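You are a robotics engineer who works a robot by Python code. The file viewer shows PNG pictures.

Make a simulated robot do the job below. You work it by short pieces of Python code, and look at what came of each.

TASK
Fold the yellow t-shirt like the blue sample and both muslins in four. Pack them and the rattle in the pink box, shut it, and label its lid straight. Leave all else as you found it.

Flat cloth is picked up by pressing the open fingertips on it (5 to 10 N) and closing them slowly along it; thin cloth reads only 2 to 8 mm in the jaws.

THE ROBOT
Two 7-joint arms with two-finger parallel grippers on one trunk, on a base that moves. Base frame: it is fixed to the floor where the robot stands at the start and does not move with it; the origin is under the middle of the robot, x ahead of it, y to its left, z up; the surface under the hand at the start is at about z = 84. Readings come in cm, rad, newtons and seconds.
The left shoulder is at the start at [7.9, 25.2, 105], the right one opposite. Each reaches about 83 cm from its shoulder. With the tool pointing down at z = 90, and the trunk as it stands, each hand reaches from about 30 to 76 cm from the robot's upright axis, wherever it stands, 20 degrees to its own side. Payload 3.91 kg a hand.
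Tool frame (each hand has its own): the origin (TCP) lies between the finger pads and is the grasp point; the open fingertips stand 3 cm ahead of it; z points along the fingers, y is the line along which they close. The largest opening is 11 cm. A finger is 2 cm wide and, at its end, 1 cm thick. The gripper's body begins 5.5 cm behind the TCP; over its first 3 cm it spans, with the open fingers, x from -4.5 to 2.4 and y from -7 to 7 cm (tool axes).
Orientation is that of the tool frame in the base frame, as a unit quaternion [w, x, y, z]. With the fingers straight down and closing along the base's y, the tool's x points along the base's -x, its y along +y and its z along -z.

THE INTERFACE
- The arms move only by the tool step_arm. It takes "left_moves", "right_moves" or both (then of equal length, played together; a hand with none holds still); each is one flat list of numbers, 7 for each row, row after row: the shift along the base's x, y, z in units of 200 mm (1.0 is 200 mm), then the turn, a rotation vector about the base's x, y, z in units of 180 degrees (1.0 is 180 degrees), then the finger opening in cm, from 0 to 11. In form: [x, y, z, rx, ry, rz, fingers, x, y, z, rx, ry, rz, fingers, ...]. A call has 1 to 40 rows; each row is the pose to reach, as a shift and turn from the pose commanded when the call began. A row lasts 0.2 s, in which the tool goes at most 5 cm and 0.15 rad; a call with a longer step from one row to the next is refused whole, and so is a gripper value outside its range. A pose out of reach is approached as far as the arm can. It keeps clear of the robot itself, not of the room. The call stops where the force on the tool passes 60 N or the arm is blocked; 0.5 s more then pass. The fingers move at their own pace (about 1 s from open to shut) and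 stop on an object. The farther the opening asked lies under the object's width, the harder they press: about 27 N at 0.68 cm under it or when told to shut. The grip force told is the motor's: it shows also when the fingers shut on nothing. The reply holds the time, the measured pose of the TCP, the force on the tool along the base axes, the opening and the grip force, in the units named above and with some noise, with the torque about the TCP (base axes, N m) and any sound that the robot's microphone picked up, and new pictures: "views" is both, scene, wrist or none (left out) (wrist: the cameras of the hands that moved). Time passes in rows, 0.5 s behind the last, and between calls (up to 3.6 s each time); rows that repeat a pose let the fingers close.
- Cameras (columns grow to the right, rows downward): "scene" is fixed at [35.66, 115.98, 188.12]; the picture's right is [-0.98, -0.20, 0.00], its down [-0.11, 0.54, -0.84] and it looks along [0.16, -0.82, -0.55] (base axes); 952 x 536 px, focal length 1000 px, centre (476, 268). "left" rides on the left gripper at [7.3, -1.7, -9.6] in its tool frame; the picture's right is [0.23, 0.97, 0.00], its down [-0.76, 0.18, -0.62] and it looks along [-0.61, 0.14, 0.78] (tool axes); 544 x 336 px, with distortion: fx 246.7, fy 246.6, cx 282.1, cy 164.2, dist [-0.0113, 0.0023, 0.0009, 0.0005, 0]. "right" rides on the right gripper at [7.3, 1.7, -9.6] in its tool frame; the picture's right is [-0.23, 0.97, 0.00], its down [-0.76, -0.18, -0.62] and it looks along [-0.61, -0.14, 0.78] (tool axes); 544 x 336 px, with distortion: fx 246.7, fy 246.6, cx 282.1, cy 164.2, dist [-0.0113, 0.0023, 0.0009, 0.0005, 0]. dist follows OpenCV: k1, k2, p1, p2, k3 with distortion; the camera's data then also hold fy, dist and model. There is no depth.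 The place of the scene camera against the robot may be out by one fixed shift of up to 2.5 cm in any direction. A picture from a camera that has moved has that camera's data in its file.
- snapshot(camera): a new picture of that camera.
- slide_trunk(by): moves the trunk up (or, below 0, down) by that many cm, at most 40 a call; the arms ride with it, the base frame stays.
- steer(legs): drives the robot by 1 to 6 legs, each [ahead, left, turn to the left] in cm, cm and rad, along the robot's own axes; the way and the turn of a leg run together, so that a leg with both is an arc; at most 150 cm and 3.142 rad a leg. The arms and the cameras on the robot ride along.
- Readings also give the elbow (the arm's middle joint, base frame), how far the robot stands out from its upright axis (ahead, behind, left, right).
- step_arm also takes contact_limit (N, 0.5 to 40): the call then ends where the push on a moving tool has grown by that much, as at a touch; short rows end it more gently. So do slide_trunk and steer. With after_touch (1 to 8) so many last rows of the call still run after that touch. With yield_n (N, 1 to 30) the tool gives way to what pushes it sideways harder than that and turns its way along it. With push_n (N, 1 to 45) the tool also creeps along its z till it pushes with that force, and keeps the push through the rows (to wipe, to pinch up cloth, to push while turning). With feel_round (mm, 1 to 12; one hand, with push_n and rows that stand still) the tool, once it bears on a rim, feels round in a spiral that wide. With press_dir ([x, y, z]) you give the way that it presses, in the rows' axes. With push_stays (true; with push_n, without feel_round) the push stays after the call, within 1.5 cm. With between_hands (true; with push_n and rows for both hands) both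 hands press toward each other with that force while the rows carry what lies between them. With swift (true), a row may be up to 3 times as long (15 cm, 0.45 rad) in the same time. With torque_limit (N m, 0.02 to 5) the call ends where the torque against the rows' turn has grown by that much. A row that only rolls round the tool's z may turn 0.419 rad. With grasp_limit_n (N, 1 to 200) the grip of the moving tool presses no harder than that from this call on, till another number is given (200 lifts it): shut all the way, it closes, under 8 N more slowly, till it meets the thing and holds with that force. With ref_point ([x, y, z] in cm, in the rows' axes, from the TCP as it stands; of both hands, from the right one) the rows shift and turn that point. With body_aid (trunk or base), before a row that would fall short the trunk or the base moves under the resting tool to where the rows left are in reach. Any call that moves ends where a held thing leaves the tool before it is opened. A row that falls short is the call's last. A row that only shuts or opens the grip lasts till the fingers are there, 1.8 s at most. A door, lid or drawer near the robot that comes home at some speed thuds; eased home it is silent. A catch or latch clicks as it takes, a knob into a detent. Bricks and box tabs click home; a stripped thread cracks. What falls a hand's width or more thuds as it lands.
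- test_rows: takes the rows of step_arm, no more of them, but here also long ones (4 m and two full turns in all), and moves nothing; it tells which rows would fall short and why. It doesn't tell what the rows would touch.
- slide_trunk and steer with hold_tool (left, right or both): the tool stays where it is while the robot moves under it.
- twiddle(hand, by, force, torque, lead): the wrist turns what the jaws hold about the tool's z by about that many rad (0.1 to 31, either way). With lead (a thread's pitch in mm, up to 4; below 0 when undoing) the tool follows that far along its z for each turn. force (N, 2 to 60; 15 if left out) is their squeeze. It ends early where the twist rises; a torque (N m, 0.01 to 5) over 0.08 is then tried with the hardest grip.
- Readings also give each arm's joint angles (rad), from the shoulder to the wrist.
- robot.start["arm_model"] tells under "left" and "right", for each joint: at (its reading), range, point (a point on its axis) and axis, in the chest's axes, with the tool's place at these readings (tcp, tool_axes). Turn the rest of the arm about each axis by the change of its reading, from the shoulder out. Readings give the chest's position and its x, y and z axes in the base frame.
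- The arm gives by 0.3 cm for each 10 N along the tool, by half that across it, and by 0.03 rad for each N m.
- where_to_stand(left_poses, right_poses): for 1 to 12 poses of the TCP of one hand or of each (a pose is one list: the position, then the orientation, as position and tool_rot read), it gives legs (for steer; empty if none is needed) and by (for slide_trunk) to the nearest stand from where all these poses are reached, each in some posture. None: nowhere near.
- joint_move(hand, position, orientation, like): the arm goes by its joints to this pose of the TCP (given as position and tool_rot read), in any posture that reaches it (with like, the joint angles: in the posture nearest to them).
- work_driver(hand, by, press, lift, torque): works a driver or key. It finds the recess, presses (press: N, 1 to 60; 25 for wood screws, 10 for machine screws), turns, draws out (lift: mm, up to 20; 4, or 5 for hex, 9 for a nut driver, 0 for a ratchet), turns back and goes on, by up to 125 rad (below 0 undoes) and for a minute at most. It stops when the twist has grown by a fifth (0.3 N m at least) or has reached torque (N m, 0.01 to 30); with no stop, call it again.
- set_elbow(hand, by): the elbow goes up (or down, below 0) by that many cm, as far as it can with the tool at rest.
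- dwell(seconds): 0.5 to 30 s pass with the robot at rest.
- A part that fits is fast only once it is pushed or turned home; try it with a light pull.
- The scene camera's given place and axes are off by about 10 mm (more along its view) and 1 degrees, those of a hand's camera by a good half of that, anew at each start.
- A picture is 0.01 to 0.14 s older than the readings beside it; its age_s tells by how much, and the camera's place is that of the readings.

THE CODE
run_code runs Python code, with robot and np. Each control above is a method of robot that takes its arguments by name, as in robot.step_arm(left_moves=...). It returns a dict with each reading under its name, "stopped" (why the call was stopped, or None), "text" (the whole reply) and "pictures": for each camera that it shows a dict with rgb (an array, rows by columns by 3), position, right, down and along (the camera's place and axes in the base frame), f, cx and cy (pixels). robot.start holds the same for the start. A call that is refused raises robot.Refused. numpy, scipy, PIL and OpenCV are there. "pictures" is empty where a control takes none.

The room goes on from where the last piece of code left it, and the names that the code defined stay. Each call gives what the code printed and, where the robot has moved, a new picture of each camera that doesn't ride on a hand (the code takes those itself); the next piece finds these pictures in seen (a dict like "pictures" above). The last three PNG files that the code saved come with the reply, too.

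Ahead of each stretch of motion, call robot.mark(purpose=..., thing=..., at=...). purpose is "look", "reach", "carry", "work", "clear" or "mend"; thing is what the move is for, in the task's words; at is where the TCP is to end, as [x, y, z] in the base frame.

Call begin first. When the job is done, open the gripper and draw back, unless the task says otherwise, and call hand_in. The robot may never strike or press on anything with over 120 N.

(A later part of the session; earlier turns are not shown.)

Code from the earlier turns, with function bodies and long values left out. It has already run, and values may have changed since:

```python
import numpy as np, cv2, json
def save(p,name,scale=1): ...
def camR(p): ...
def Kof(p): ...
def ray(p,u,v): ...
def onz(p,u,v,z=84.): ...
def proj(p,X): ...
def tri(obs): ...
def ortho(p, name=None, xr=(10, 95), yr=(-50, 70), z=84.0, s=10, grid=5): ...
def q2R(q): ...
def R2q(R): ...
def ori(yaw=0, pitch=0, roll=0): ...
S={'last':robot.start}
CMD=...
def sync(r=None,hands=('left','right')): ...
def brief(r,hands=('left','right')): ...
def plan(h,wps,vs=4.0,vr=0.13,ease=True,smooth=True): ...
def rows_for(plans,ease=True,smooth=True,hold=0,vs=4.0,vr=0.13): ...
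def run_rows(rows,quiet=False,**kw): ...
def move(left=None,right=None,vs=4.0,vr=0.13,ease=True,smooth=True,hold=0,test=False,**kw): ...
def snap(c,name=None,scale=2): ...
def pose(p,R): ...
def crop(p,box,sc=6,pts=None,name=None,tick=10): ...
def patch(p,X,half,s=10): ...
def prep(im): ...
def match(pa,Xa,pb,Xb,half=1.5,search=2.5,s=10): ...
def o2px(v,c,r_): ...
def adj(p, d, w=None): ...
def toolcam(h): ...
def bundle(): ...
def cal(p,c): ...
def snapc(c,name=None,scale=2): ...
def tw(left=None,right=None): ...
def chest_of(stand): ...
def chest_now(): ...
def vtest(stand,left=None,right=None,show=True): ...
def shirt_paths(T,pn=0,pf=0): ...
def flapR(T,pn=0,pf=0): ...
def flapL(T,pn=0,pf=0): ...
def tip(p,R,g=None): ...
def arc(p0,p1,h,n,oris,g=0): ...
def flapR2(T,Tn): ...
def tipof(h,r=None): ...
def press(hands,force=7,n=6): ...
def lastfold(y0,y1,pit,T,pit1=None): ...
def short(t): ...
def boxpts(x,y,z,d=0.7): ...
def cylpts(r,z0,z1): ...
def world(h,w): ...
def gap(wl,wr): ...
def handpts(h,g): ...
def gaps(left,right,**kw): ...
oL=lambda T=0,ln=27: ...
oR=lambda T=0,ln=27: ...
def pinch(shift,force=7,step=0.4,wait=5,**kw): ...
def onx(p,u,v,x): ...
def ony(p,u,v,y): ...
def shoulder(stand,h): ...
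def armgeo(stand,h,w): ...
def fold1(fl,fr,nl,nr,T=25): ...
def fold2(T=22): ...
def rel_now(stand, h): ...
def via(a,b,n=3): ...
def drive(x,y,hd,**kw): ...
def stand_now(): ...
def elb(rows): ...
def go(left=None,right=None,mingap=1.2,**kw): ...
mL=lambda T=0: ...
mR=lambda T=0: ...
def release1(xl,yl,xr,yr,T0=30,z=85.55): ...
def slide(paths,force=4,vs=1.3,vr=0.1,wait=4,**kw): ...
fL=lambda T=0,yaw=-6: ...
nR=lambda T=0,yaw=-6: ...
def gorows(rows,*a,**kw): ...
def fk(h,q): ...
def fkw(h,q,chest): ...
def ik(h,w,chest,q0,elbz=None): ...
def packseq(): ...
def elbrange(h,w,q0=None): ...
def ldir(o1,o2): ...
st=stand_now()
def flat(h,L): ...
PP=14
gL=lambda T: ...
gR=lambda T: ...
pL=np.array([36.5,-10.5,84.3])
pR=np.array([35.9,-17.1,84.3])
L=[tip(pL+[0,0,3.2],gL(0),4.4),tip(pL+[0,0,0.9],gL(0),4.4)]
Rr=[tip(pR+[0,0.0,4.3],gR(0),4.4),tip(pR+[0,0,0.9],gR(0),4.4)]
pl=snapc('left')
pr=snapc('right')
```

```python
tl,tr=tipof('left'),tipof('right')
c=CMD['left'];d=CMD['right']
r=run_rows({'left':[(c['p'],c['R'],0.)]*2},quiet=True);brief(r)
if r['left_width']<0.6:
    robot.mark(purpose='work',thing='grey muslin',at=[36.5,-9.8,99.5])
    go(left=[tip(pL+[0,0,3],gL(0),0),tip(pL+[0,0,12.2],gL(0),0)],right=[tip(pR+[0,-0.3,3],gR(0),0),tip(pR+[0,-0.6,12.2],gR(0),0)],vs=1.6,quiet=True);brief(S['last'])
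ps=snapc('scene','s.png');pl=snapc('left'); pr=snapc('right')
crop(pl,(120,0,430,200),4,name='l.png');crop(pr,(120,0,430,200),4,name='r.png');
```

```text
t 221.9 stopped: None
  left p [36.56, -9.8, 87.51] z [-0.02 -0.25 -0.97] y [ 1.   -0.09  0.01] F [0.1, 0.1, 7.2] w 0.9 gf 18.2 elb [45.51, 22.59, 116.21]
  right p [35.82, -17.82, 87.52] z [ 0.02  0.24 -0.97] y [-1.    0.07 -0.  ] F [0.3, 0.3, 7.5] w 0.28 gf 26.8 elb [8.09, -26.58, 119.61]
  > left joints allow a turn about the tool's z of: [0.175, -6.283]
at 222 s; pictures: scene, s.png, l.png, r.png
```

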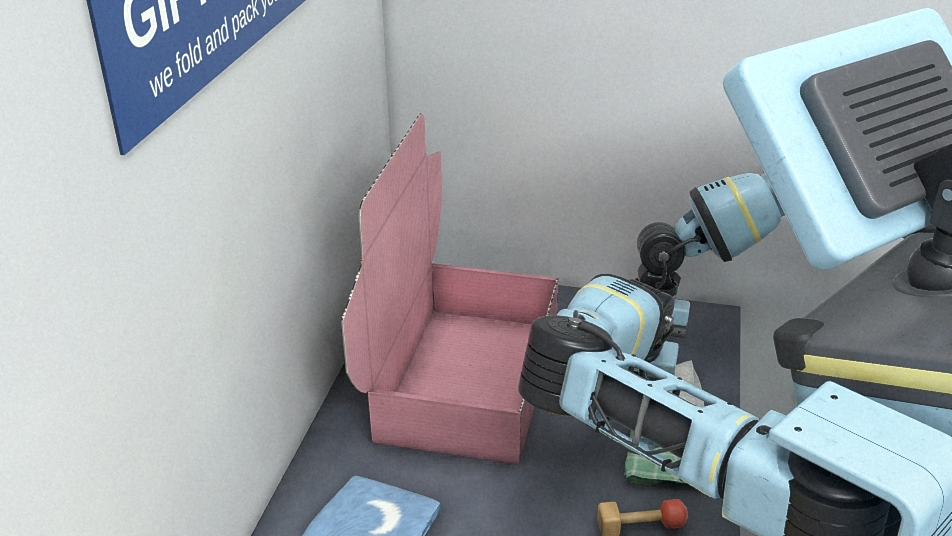

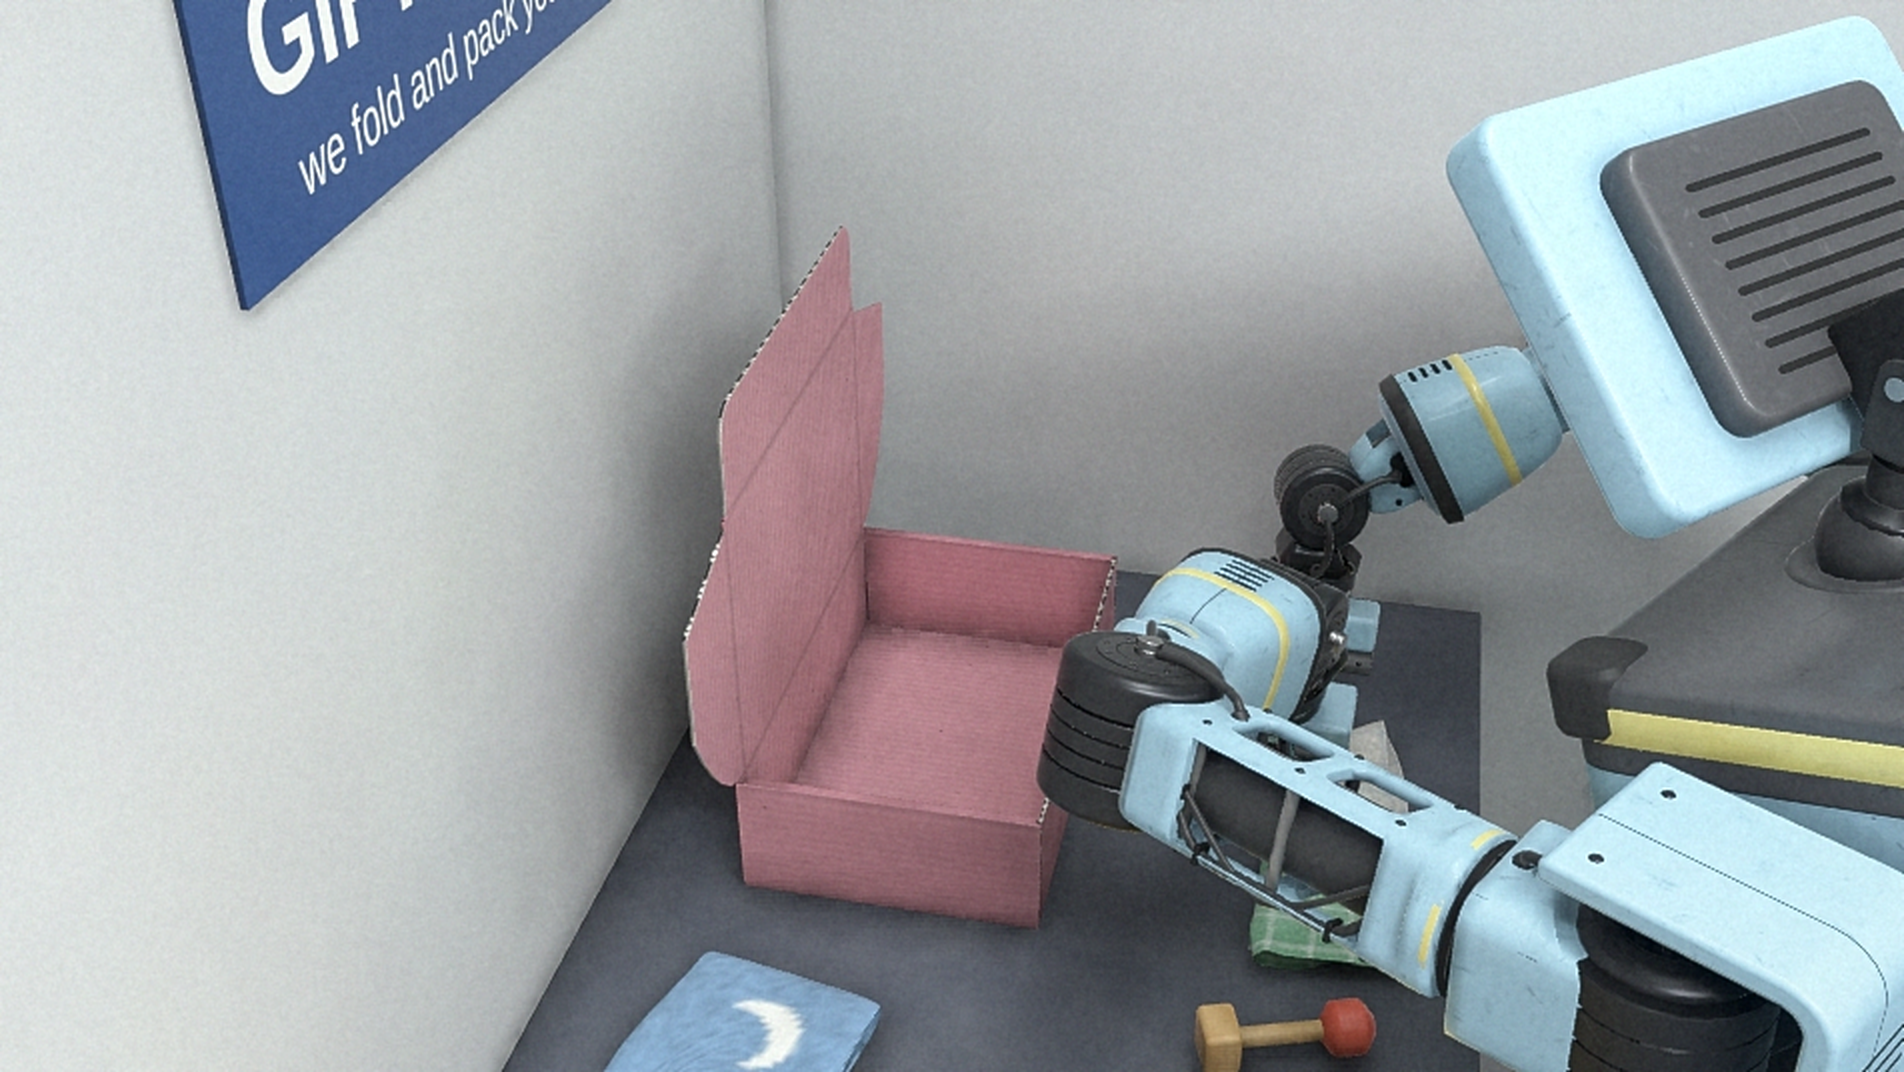

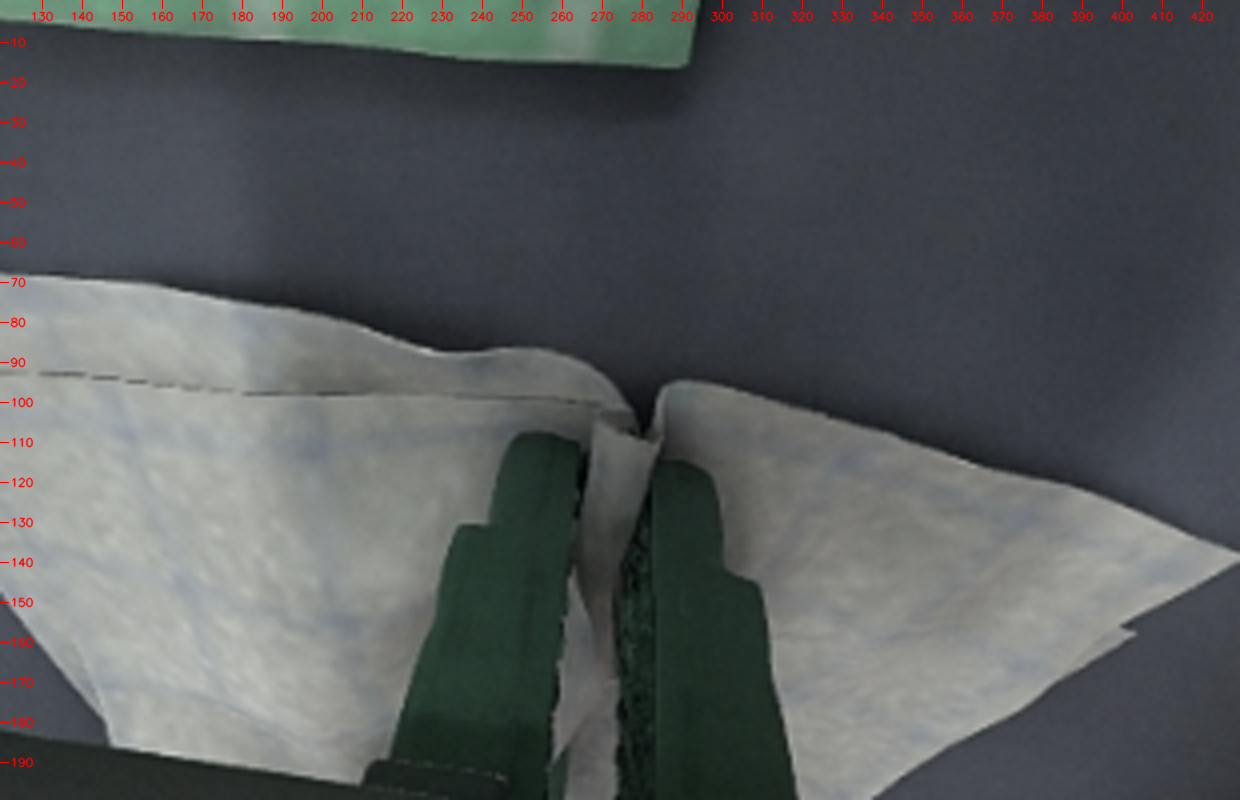

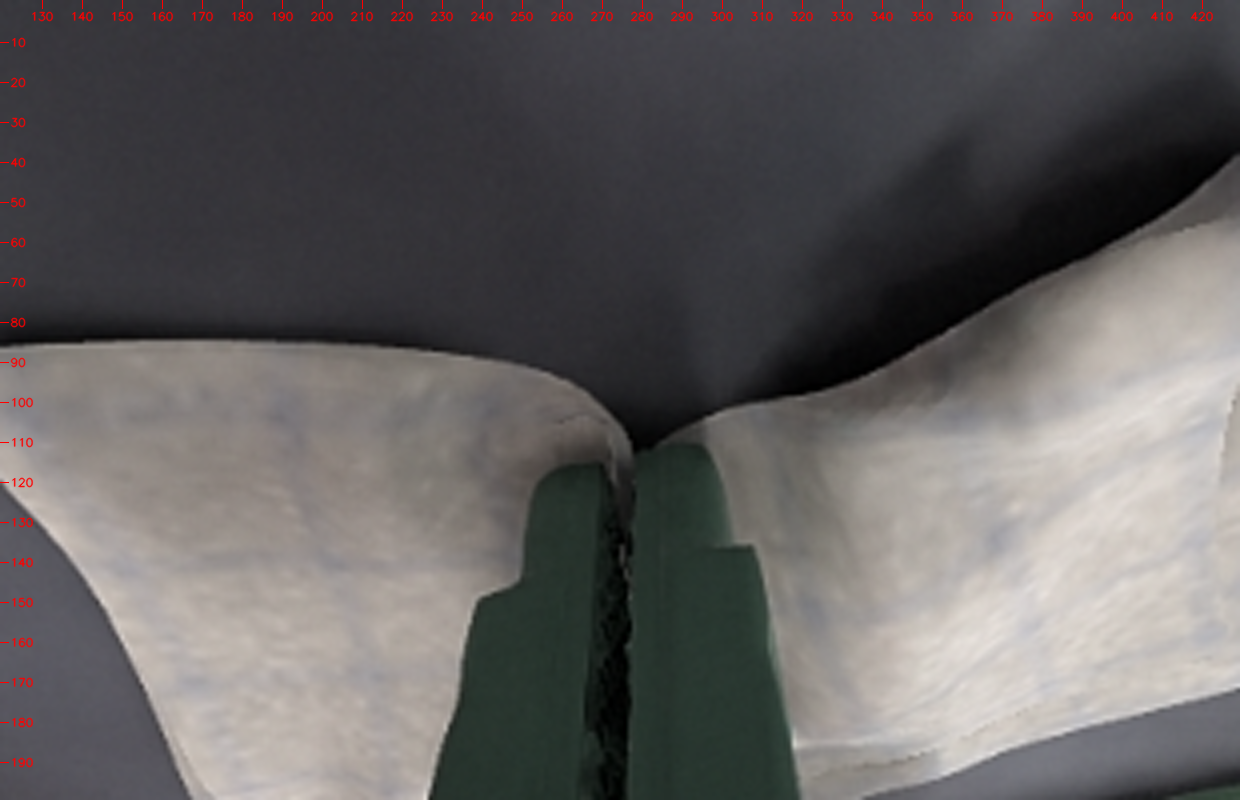

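```python
robot.mark(purpose='work',thing='grey muslin',at=[36.5,-9.8,99.5])
rows={'left':[tip(pL+[0,0,h],gL(0),0) for h in(0.55,0.7,0.9,1.4,2.2)],'right':[tip(pR+[0,0,h],gR(0),0) for h in(0.55,0.7,0.9,1.4,2.2)]}
gorows(rows,quiet=True);brief(S['last'])
pl=snapc('left'); pr=snapc('right')
crop(pl,(120,0,430,200),4,name='l.png');crop(pr,(120,0,430,200),4,name='r.png');
```

```text
5 rows, gap 2.4, elbow bound -28.2, every row is in reach
t 223.4 stopped: None
  left p [36.58, -9.71, 89.11] z [-0.02 -0.24 -0.97] y [ 1.   -0.08 -0.01] F [-0.1, -0.6, 0.1] w 0.78 gf 15.4 elb [45.69, 22.91, 117.0]
  right p [35.74, -17.85, 89.04] z [ 0.01  0.24 -0.97] y [-1.    0.06  0.  ] F [-0.3, 0.3, -0.1] w 0.28 gf 27.1 elb [7.91, -26.71, 120.49]
  > left joints allow a turn about the tool's z of: [0.175, -5.76]
  > right joints allow a turn about the tool's z of: [1.396, -4.712]
at 223 s; pictures: scene, l.png, r.png
```

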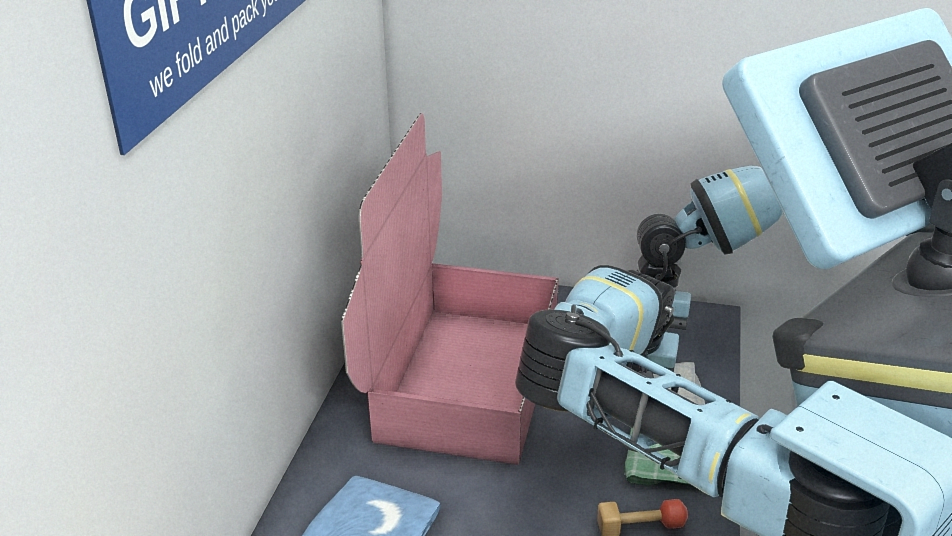

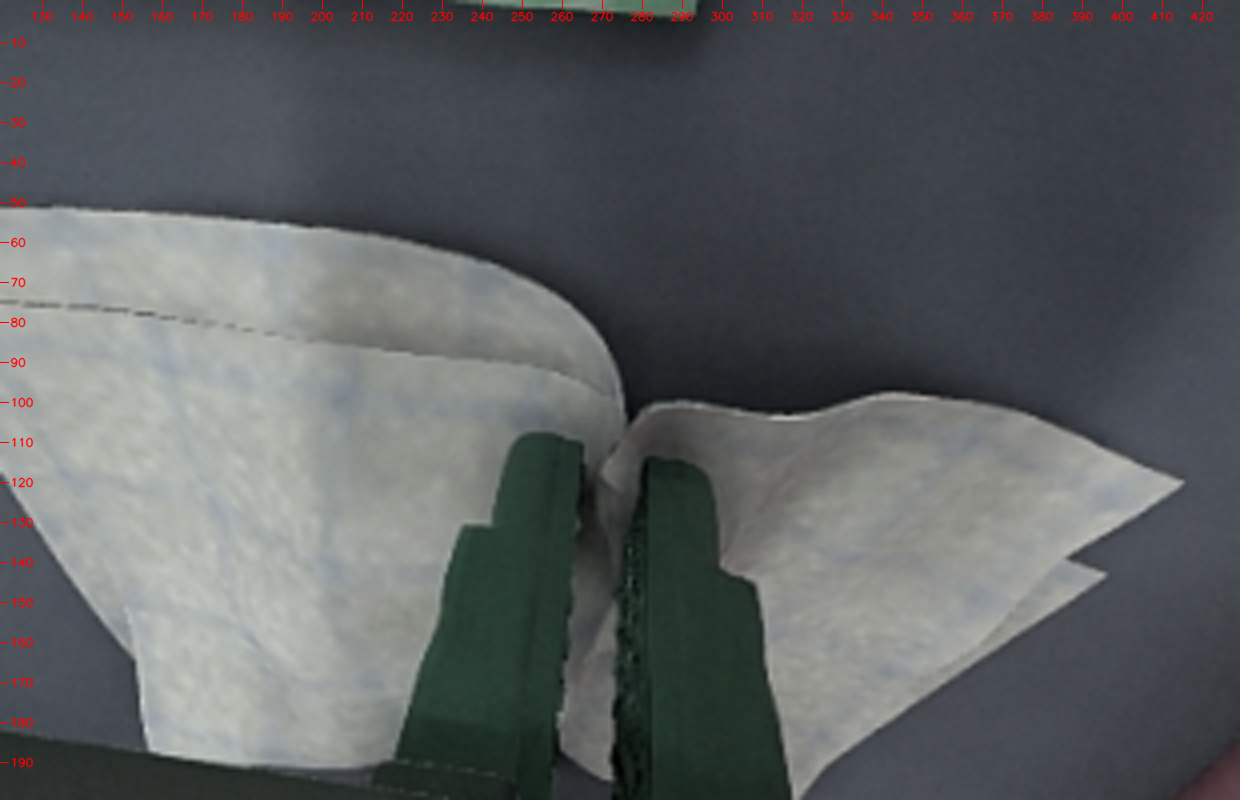

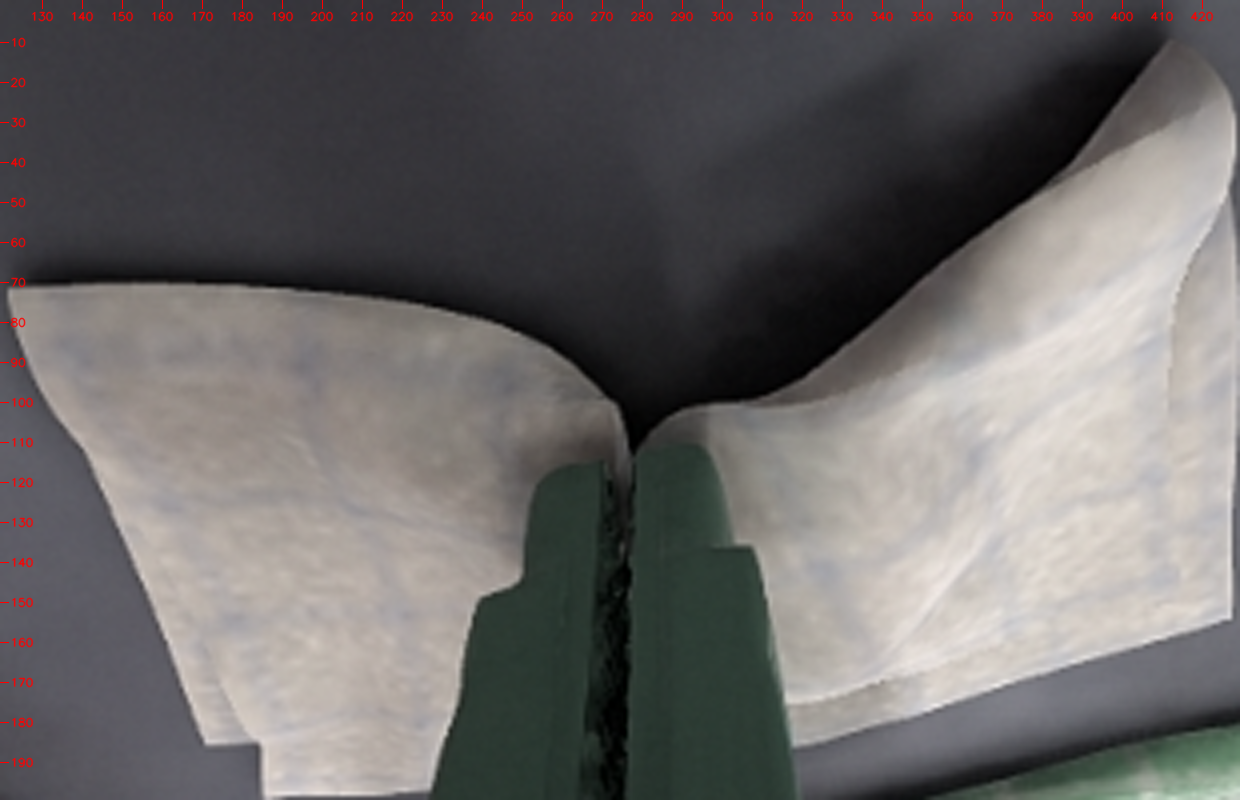

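```python
go(left=[tip(pL+[0,0,12.4],gL(0),0)],right=[tip(pR+[0,-0.3,12.4],gR(0),0)],vs=1.6,quiet=True);brief(S['last'])
ps=snapc('scene','s.png');pl=snapc('left'); pr=snapc('right')
crop(pl,(120,0,430,200),4,name='l.png');crop(pr,(120,0,430,200),4,name='r.png');
```

```text
8 rows, gap 2.5, elbow bound -28.8, every row is in reach
t 225.5 stopped: None
  left p [36.55, -9.74, 99.3] z [-0.02 -0.24 -0.97] y [ 1.   -0.08 -0.01] F [-0.2, -1.0, 0.0] w 0.8 gf 15.2 elb [46.19, 23.9, 122.4]
  right p [35.71, -18.14, 99.29] z [ 0.01  0.24 -0.97] y [-1.    0.06  0.  ] F [-0.1, 0.5, -0.1] w 0.25 gf 26.8 elb [6.0, -27.11, 125.61]
  > left joints allow a turn about the tool's z of: [0.175, -6.109]
  > right joints allow a turn about the tool's z of: [1.396, -4.887]
at 226 s; pictures: scene, s.png, l.png, r.png
```

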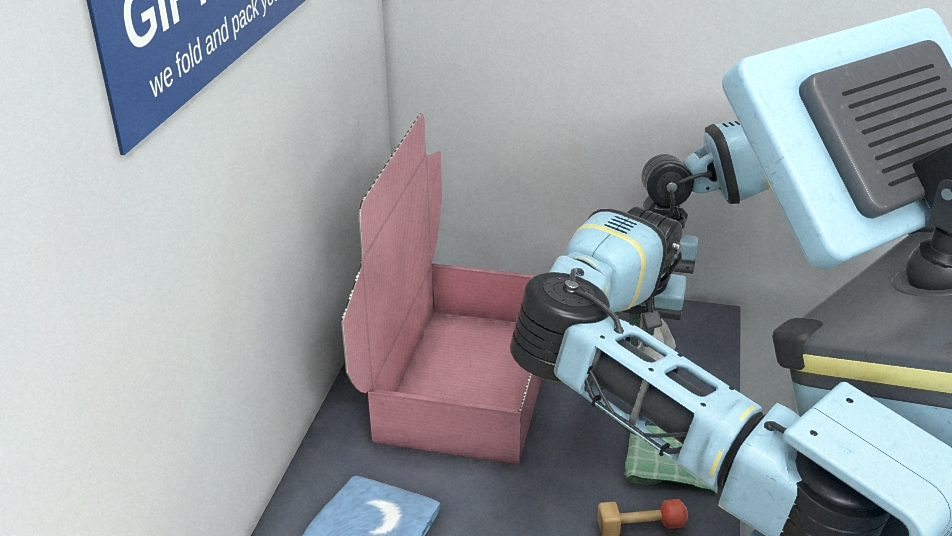

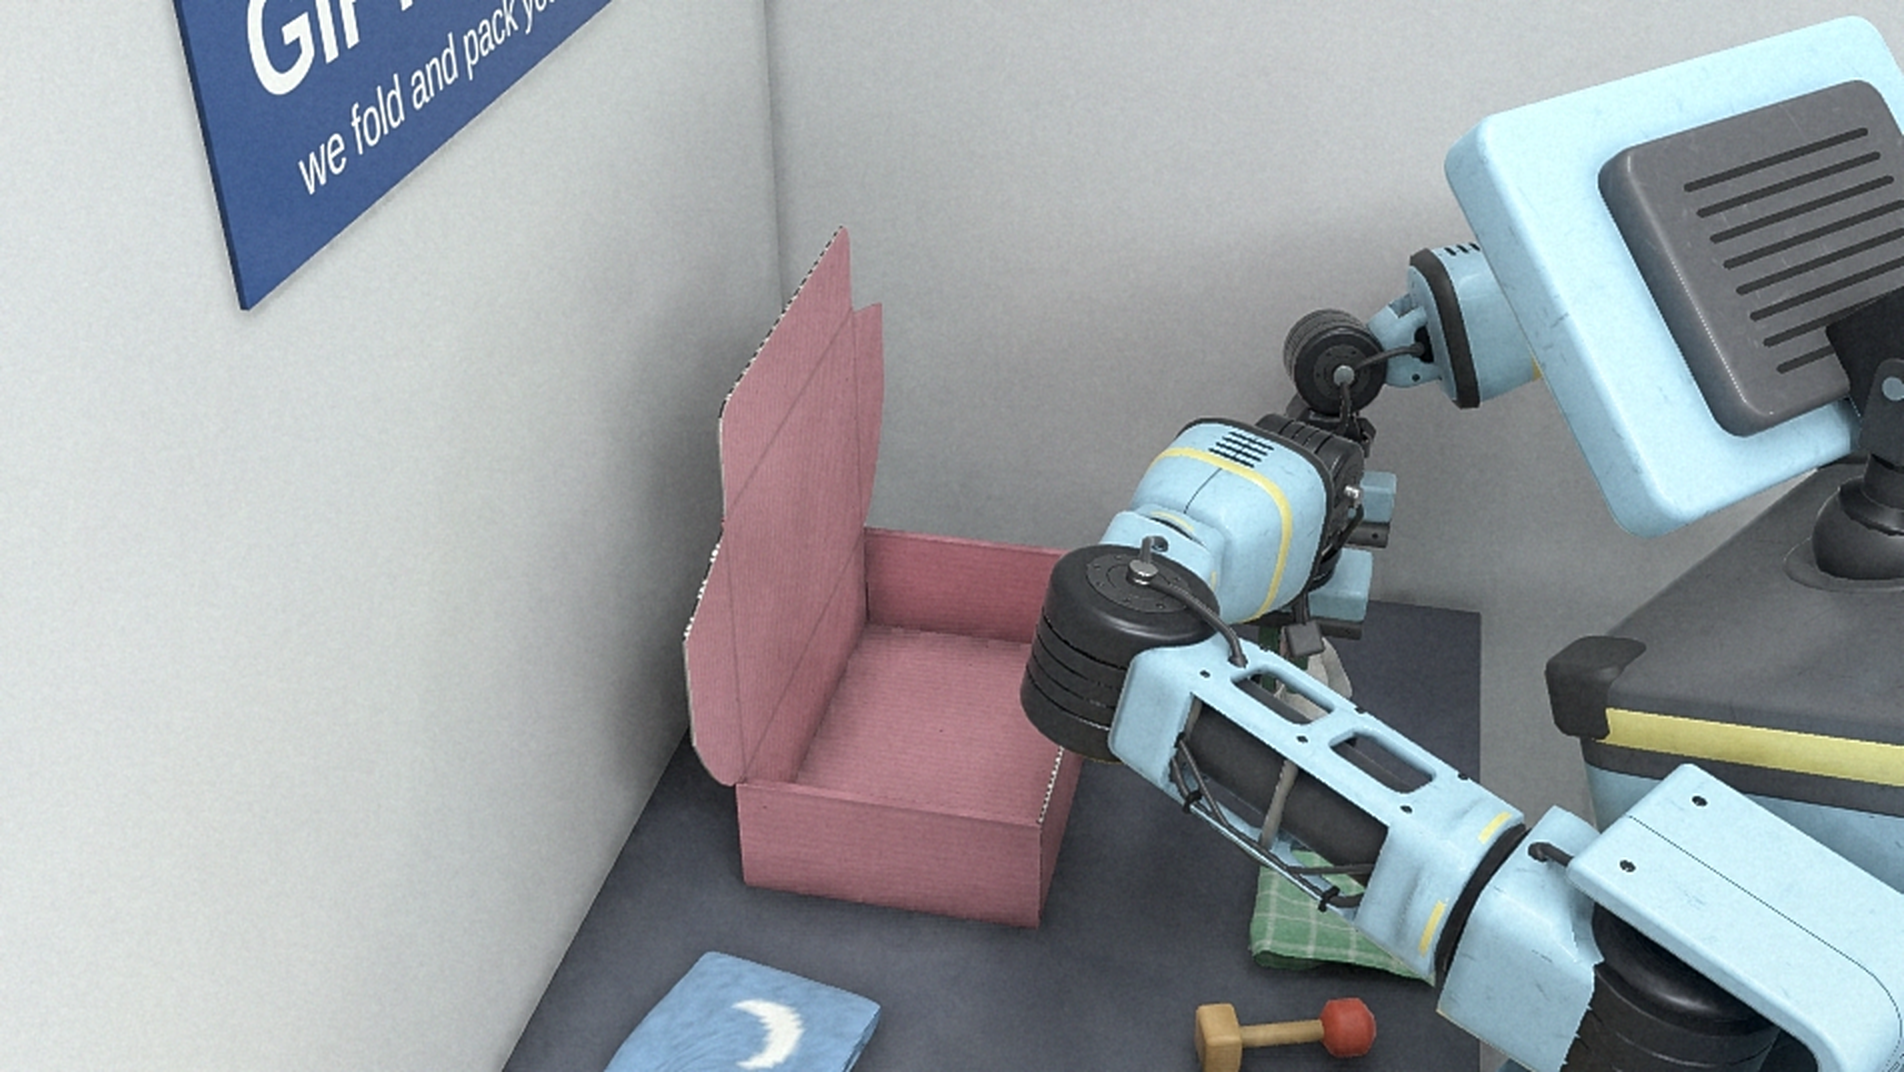

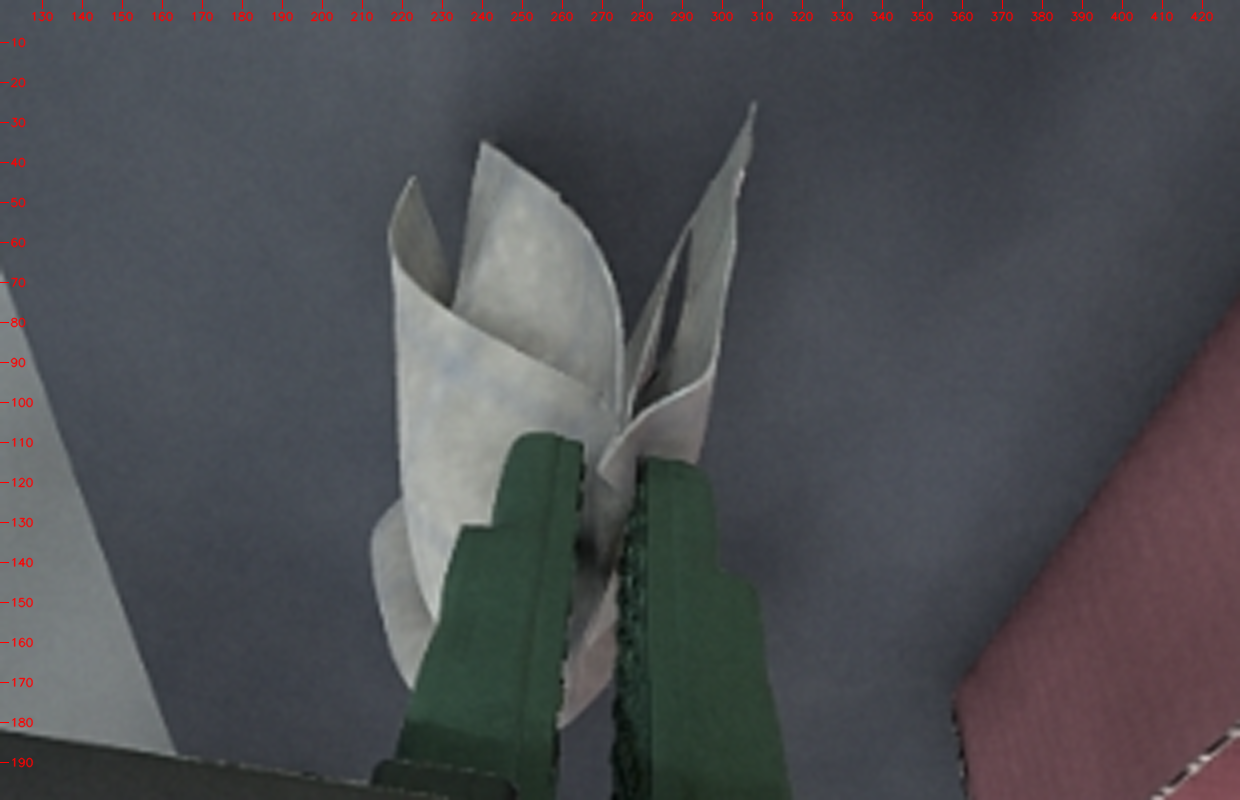

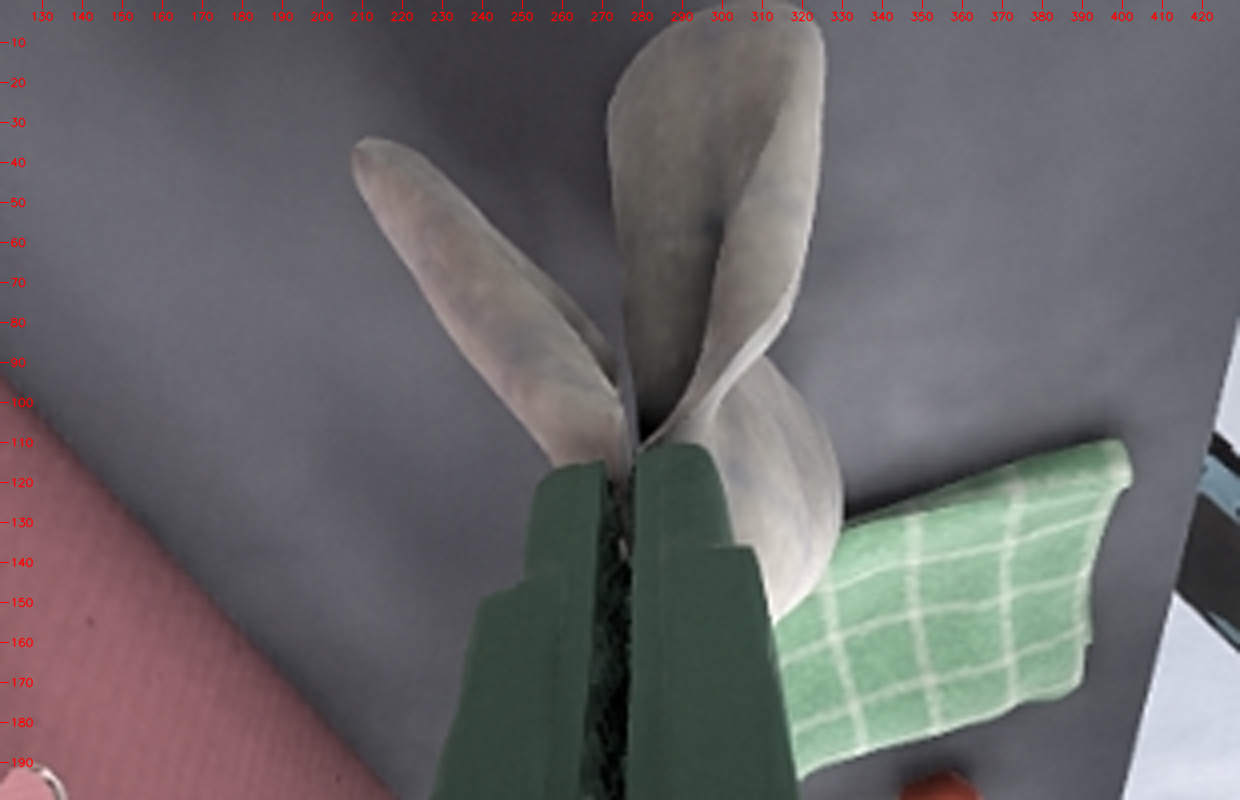

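```python
lay=[(-2.4,12.3,0),(-2.6,11.4,0),(-0.5,10.5,2),(2.2,9.4,7),(4.6,7.7,14),(6.5,5.6,21),(8.0,3.5,28),(9.0,1.9,35)]
L=[tip(pL+[-o,-0.6*min(1,(i+1)/2),h+0.25],gL(T),0) for i,(o,h,T) in enumerate(lay)]
Rr=[tip(pR+[-o,-0.3-0.6*min(1,(i+1)/2),h+0.25],gR(T),0) for i,(o,h,T) in enumerate(lay)]
robot.mark(purpose='work',thing='grey muslin',at=[float(v) for v in L[-1][0]])
go(left=L,right=Rr,vs=1.6,vr=0.1,quiet=True);brief(S['last'])
ps=snapc('scene','s.png');pl=snapc('left'); pr=snapc('right')
crop(pl,(120,0,500,230),4,name='l.png');crop(pr,(60,0,430,230),4,name='r.png');
```

```text
14 rows, gap 2.7, elbow bound -32.7, every row is in reach
t 229.8 stopped: None
  left p [25.94, -10.14, 88.51] z [ 0.53 -0.29 -0.8 ] y [ 0.82 -0.06  0.57] F [-0.2, -0.7, -0.4] w 0.78 gf 15.3 elb [37.62, 15.29, 112.8]
  right p [25.14, -18.59, 88.51] z [ 0.56  0.2  -0.8 ] y [-0.82  0.05 -0.57] F [0.0, 1.1, 0.0] w 0.25 gf 27.0 elb [-11.29, -32.31, 117.69]
  > left joints allow a turn about the tool's z of: [0.698, -5.585]
  > right joints allow a turn about the tool's z of: [0.873, -5.585]
at 230 s; pictures: scene, s.png, l.png, r.png
```

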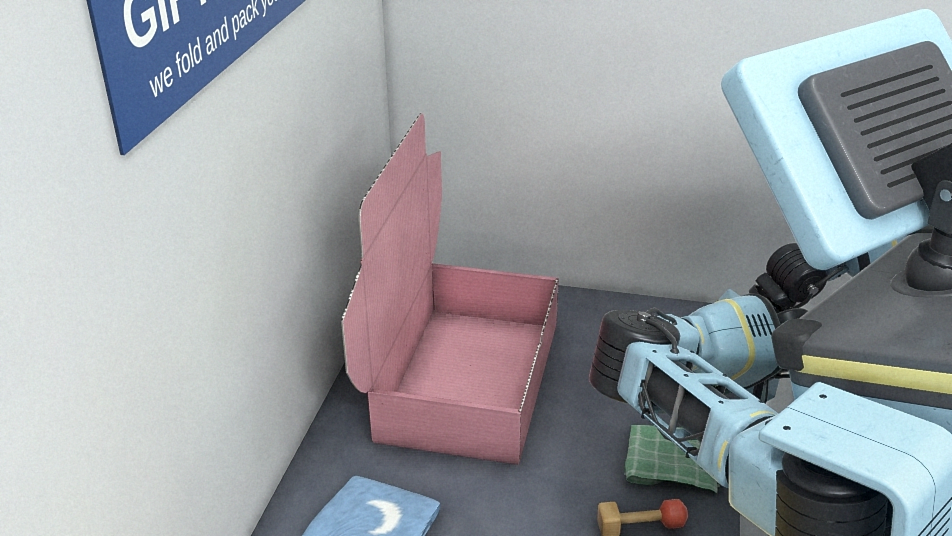

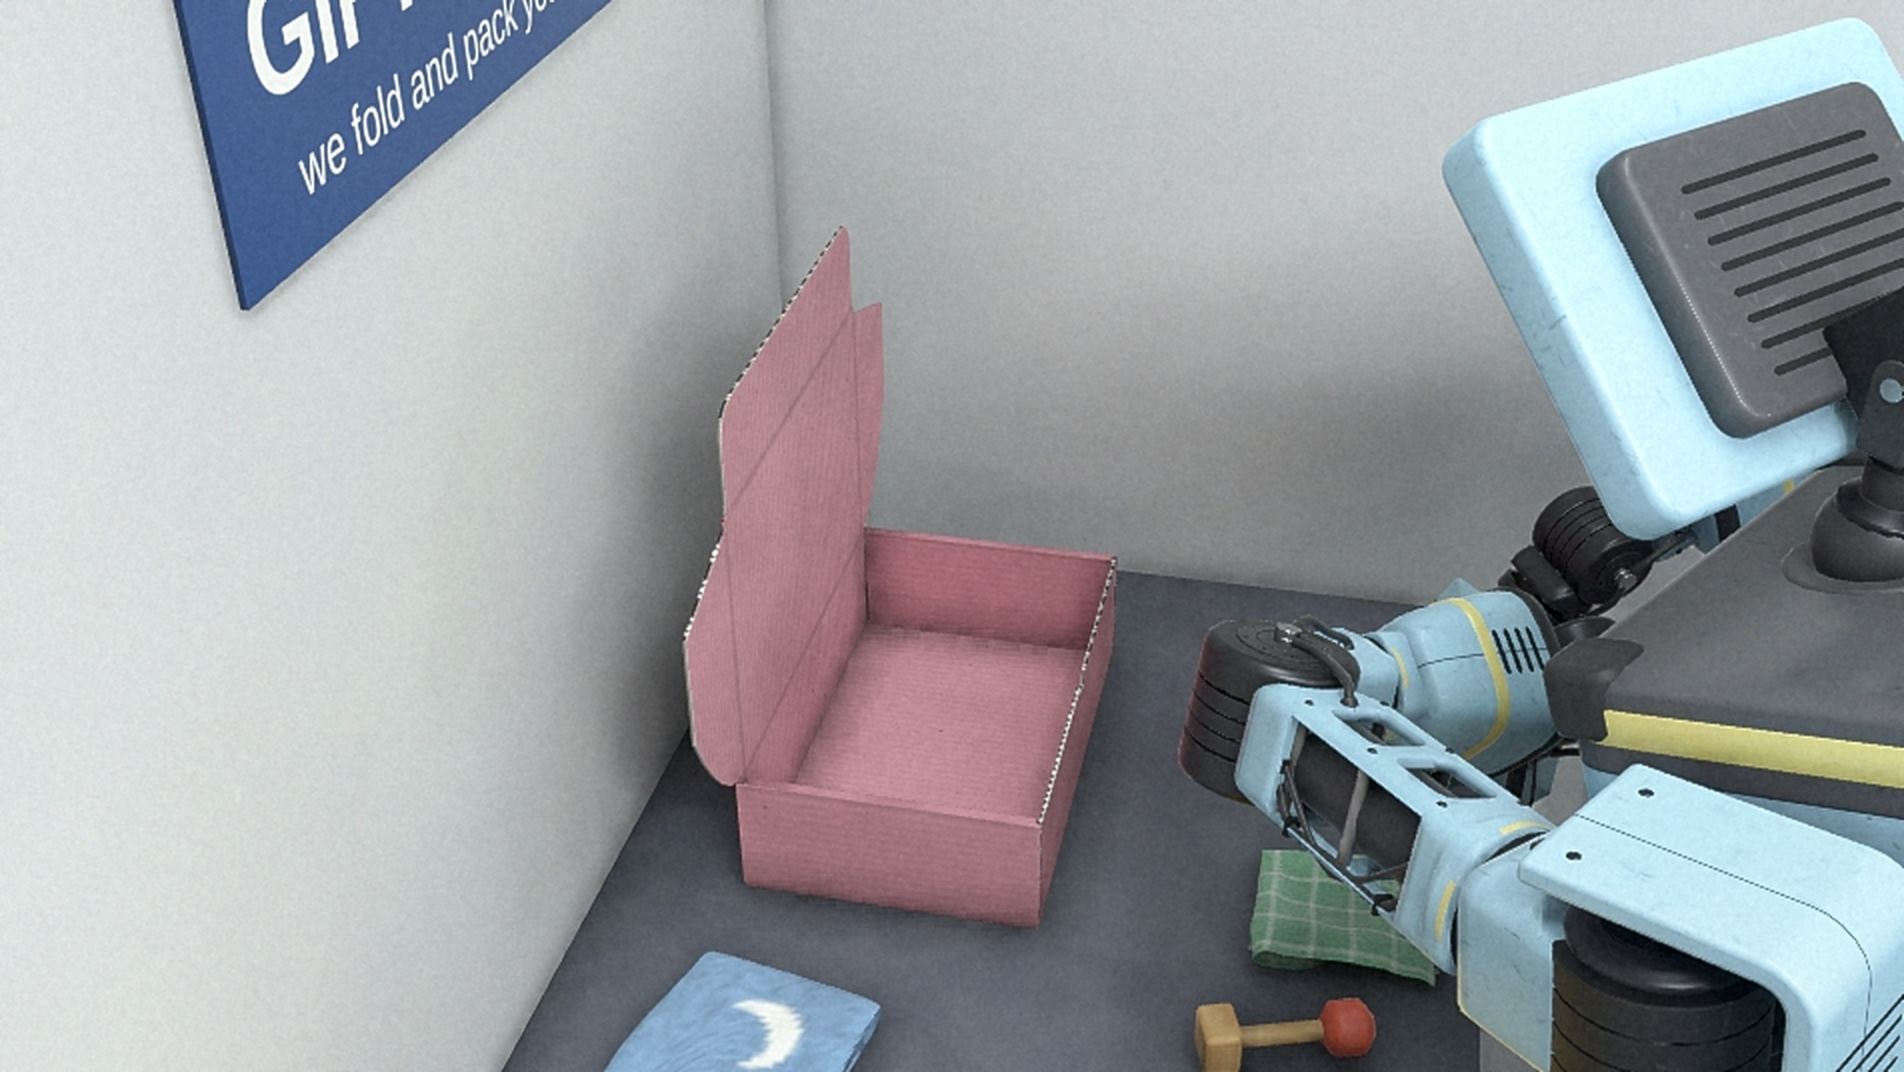

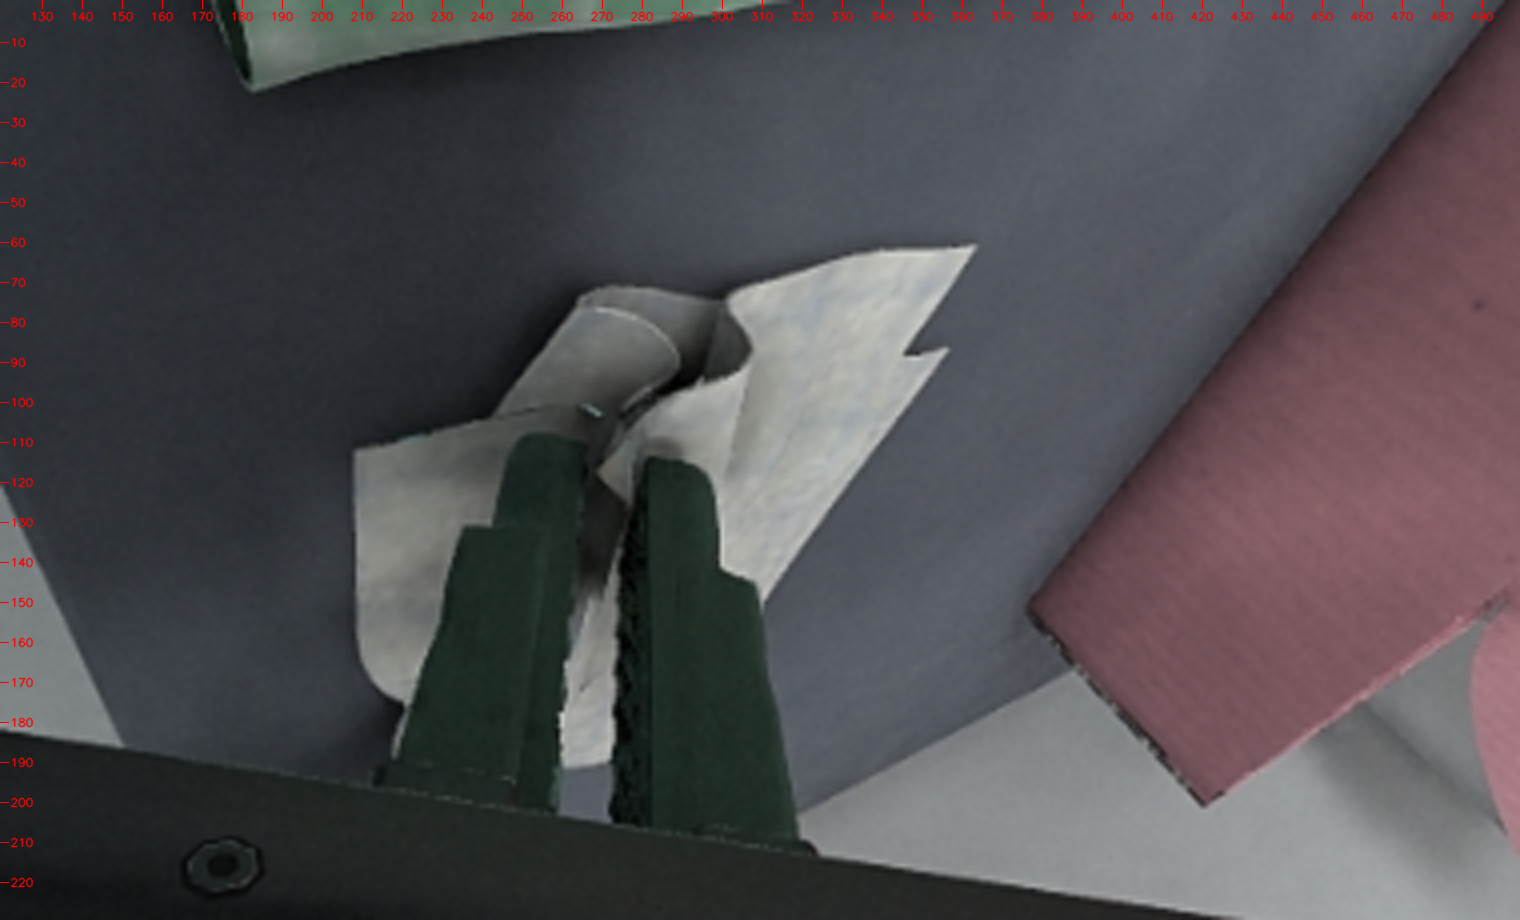

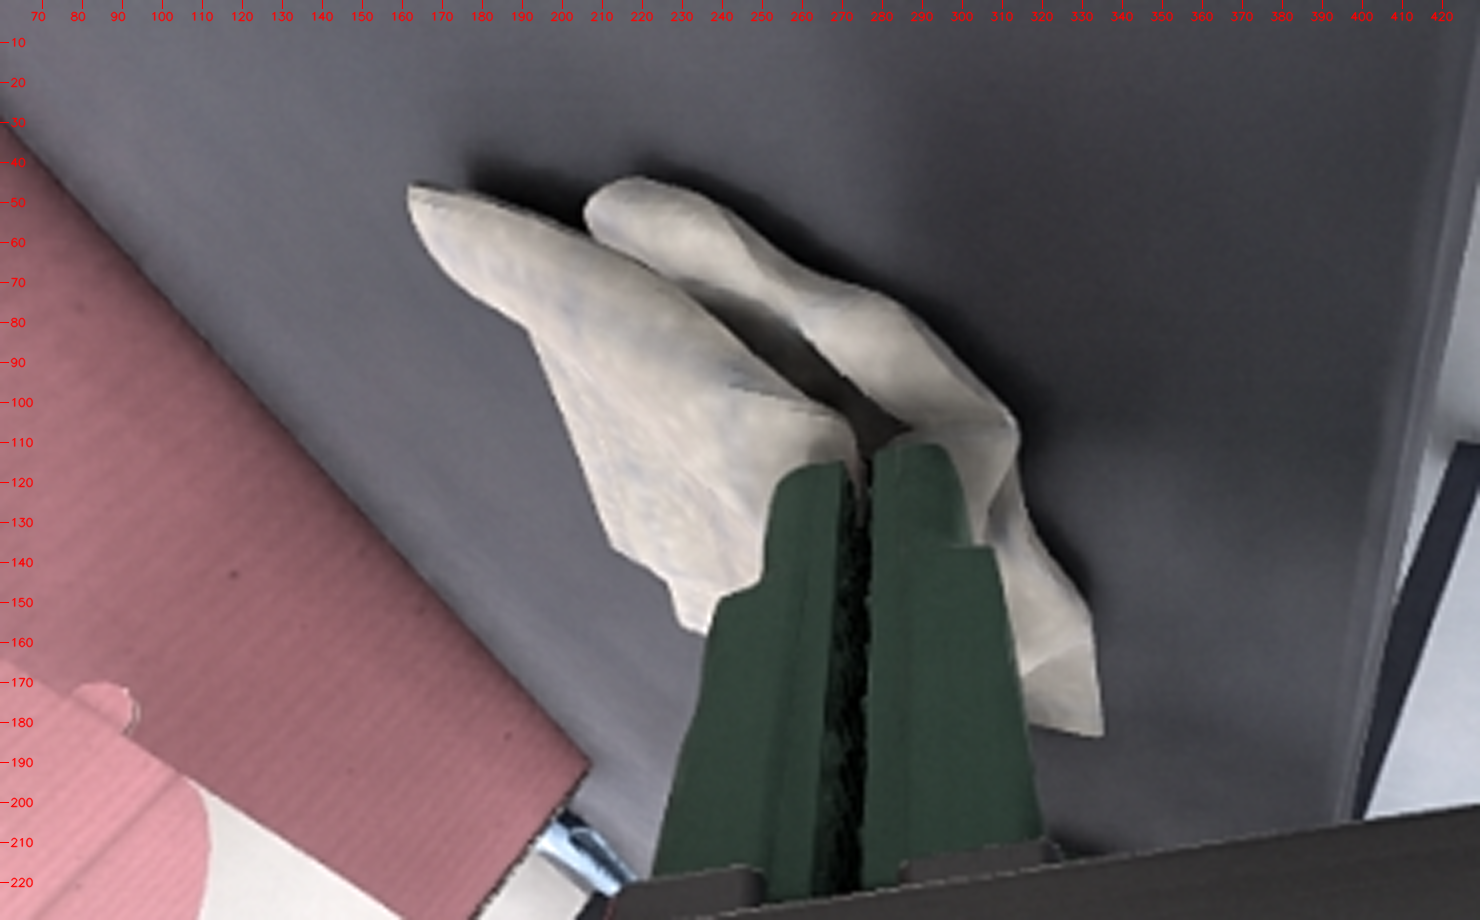

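```python
path=[(25,5.5,26),(21.3,9.3,13),(18.3,9.5,3),(17.6,7,0),(19.5,5.8,-4),(23,5.3,-11),(27,4.6,-18),(30.5,3.5,-25),(33.2,2.5,-30),(35,2.0,-33)]
L=[tip((x+0.3,pL[1]-0.6,84.3+h+0.25),gL(T),0) for x,h,T in path]
Rr=[tip((x-0.3,pR[1]-0.9,84.3+h+0.25),gR(T),0) for x,h,T in path]
go(left=L,right=Rr,vs=2,vr=0.11,dry=True)
print(armgeo(st,'left',L[-1]),armgeo(st,'right',Rr[-1]))
```

```text
19 rows, gap 2.7, elbow bound -32.7, left: row 17, 18, 19 (row 17: joint 7 at its end; short by 2.1 cm and 0.052 rad; another posture of the arm reaches the last pose; with body_aid the robot looks for a place from which the rows are in reach)
NOT MOVED
(np.float64(58.130396293555364), np.float64(8.860381056631232)) (np.float64(63.061466871899356), np.float64(-17.96749335464414))
at 230 s; pictures: scene
```

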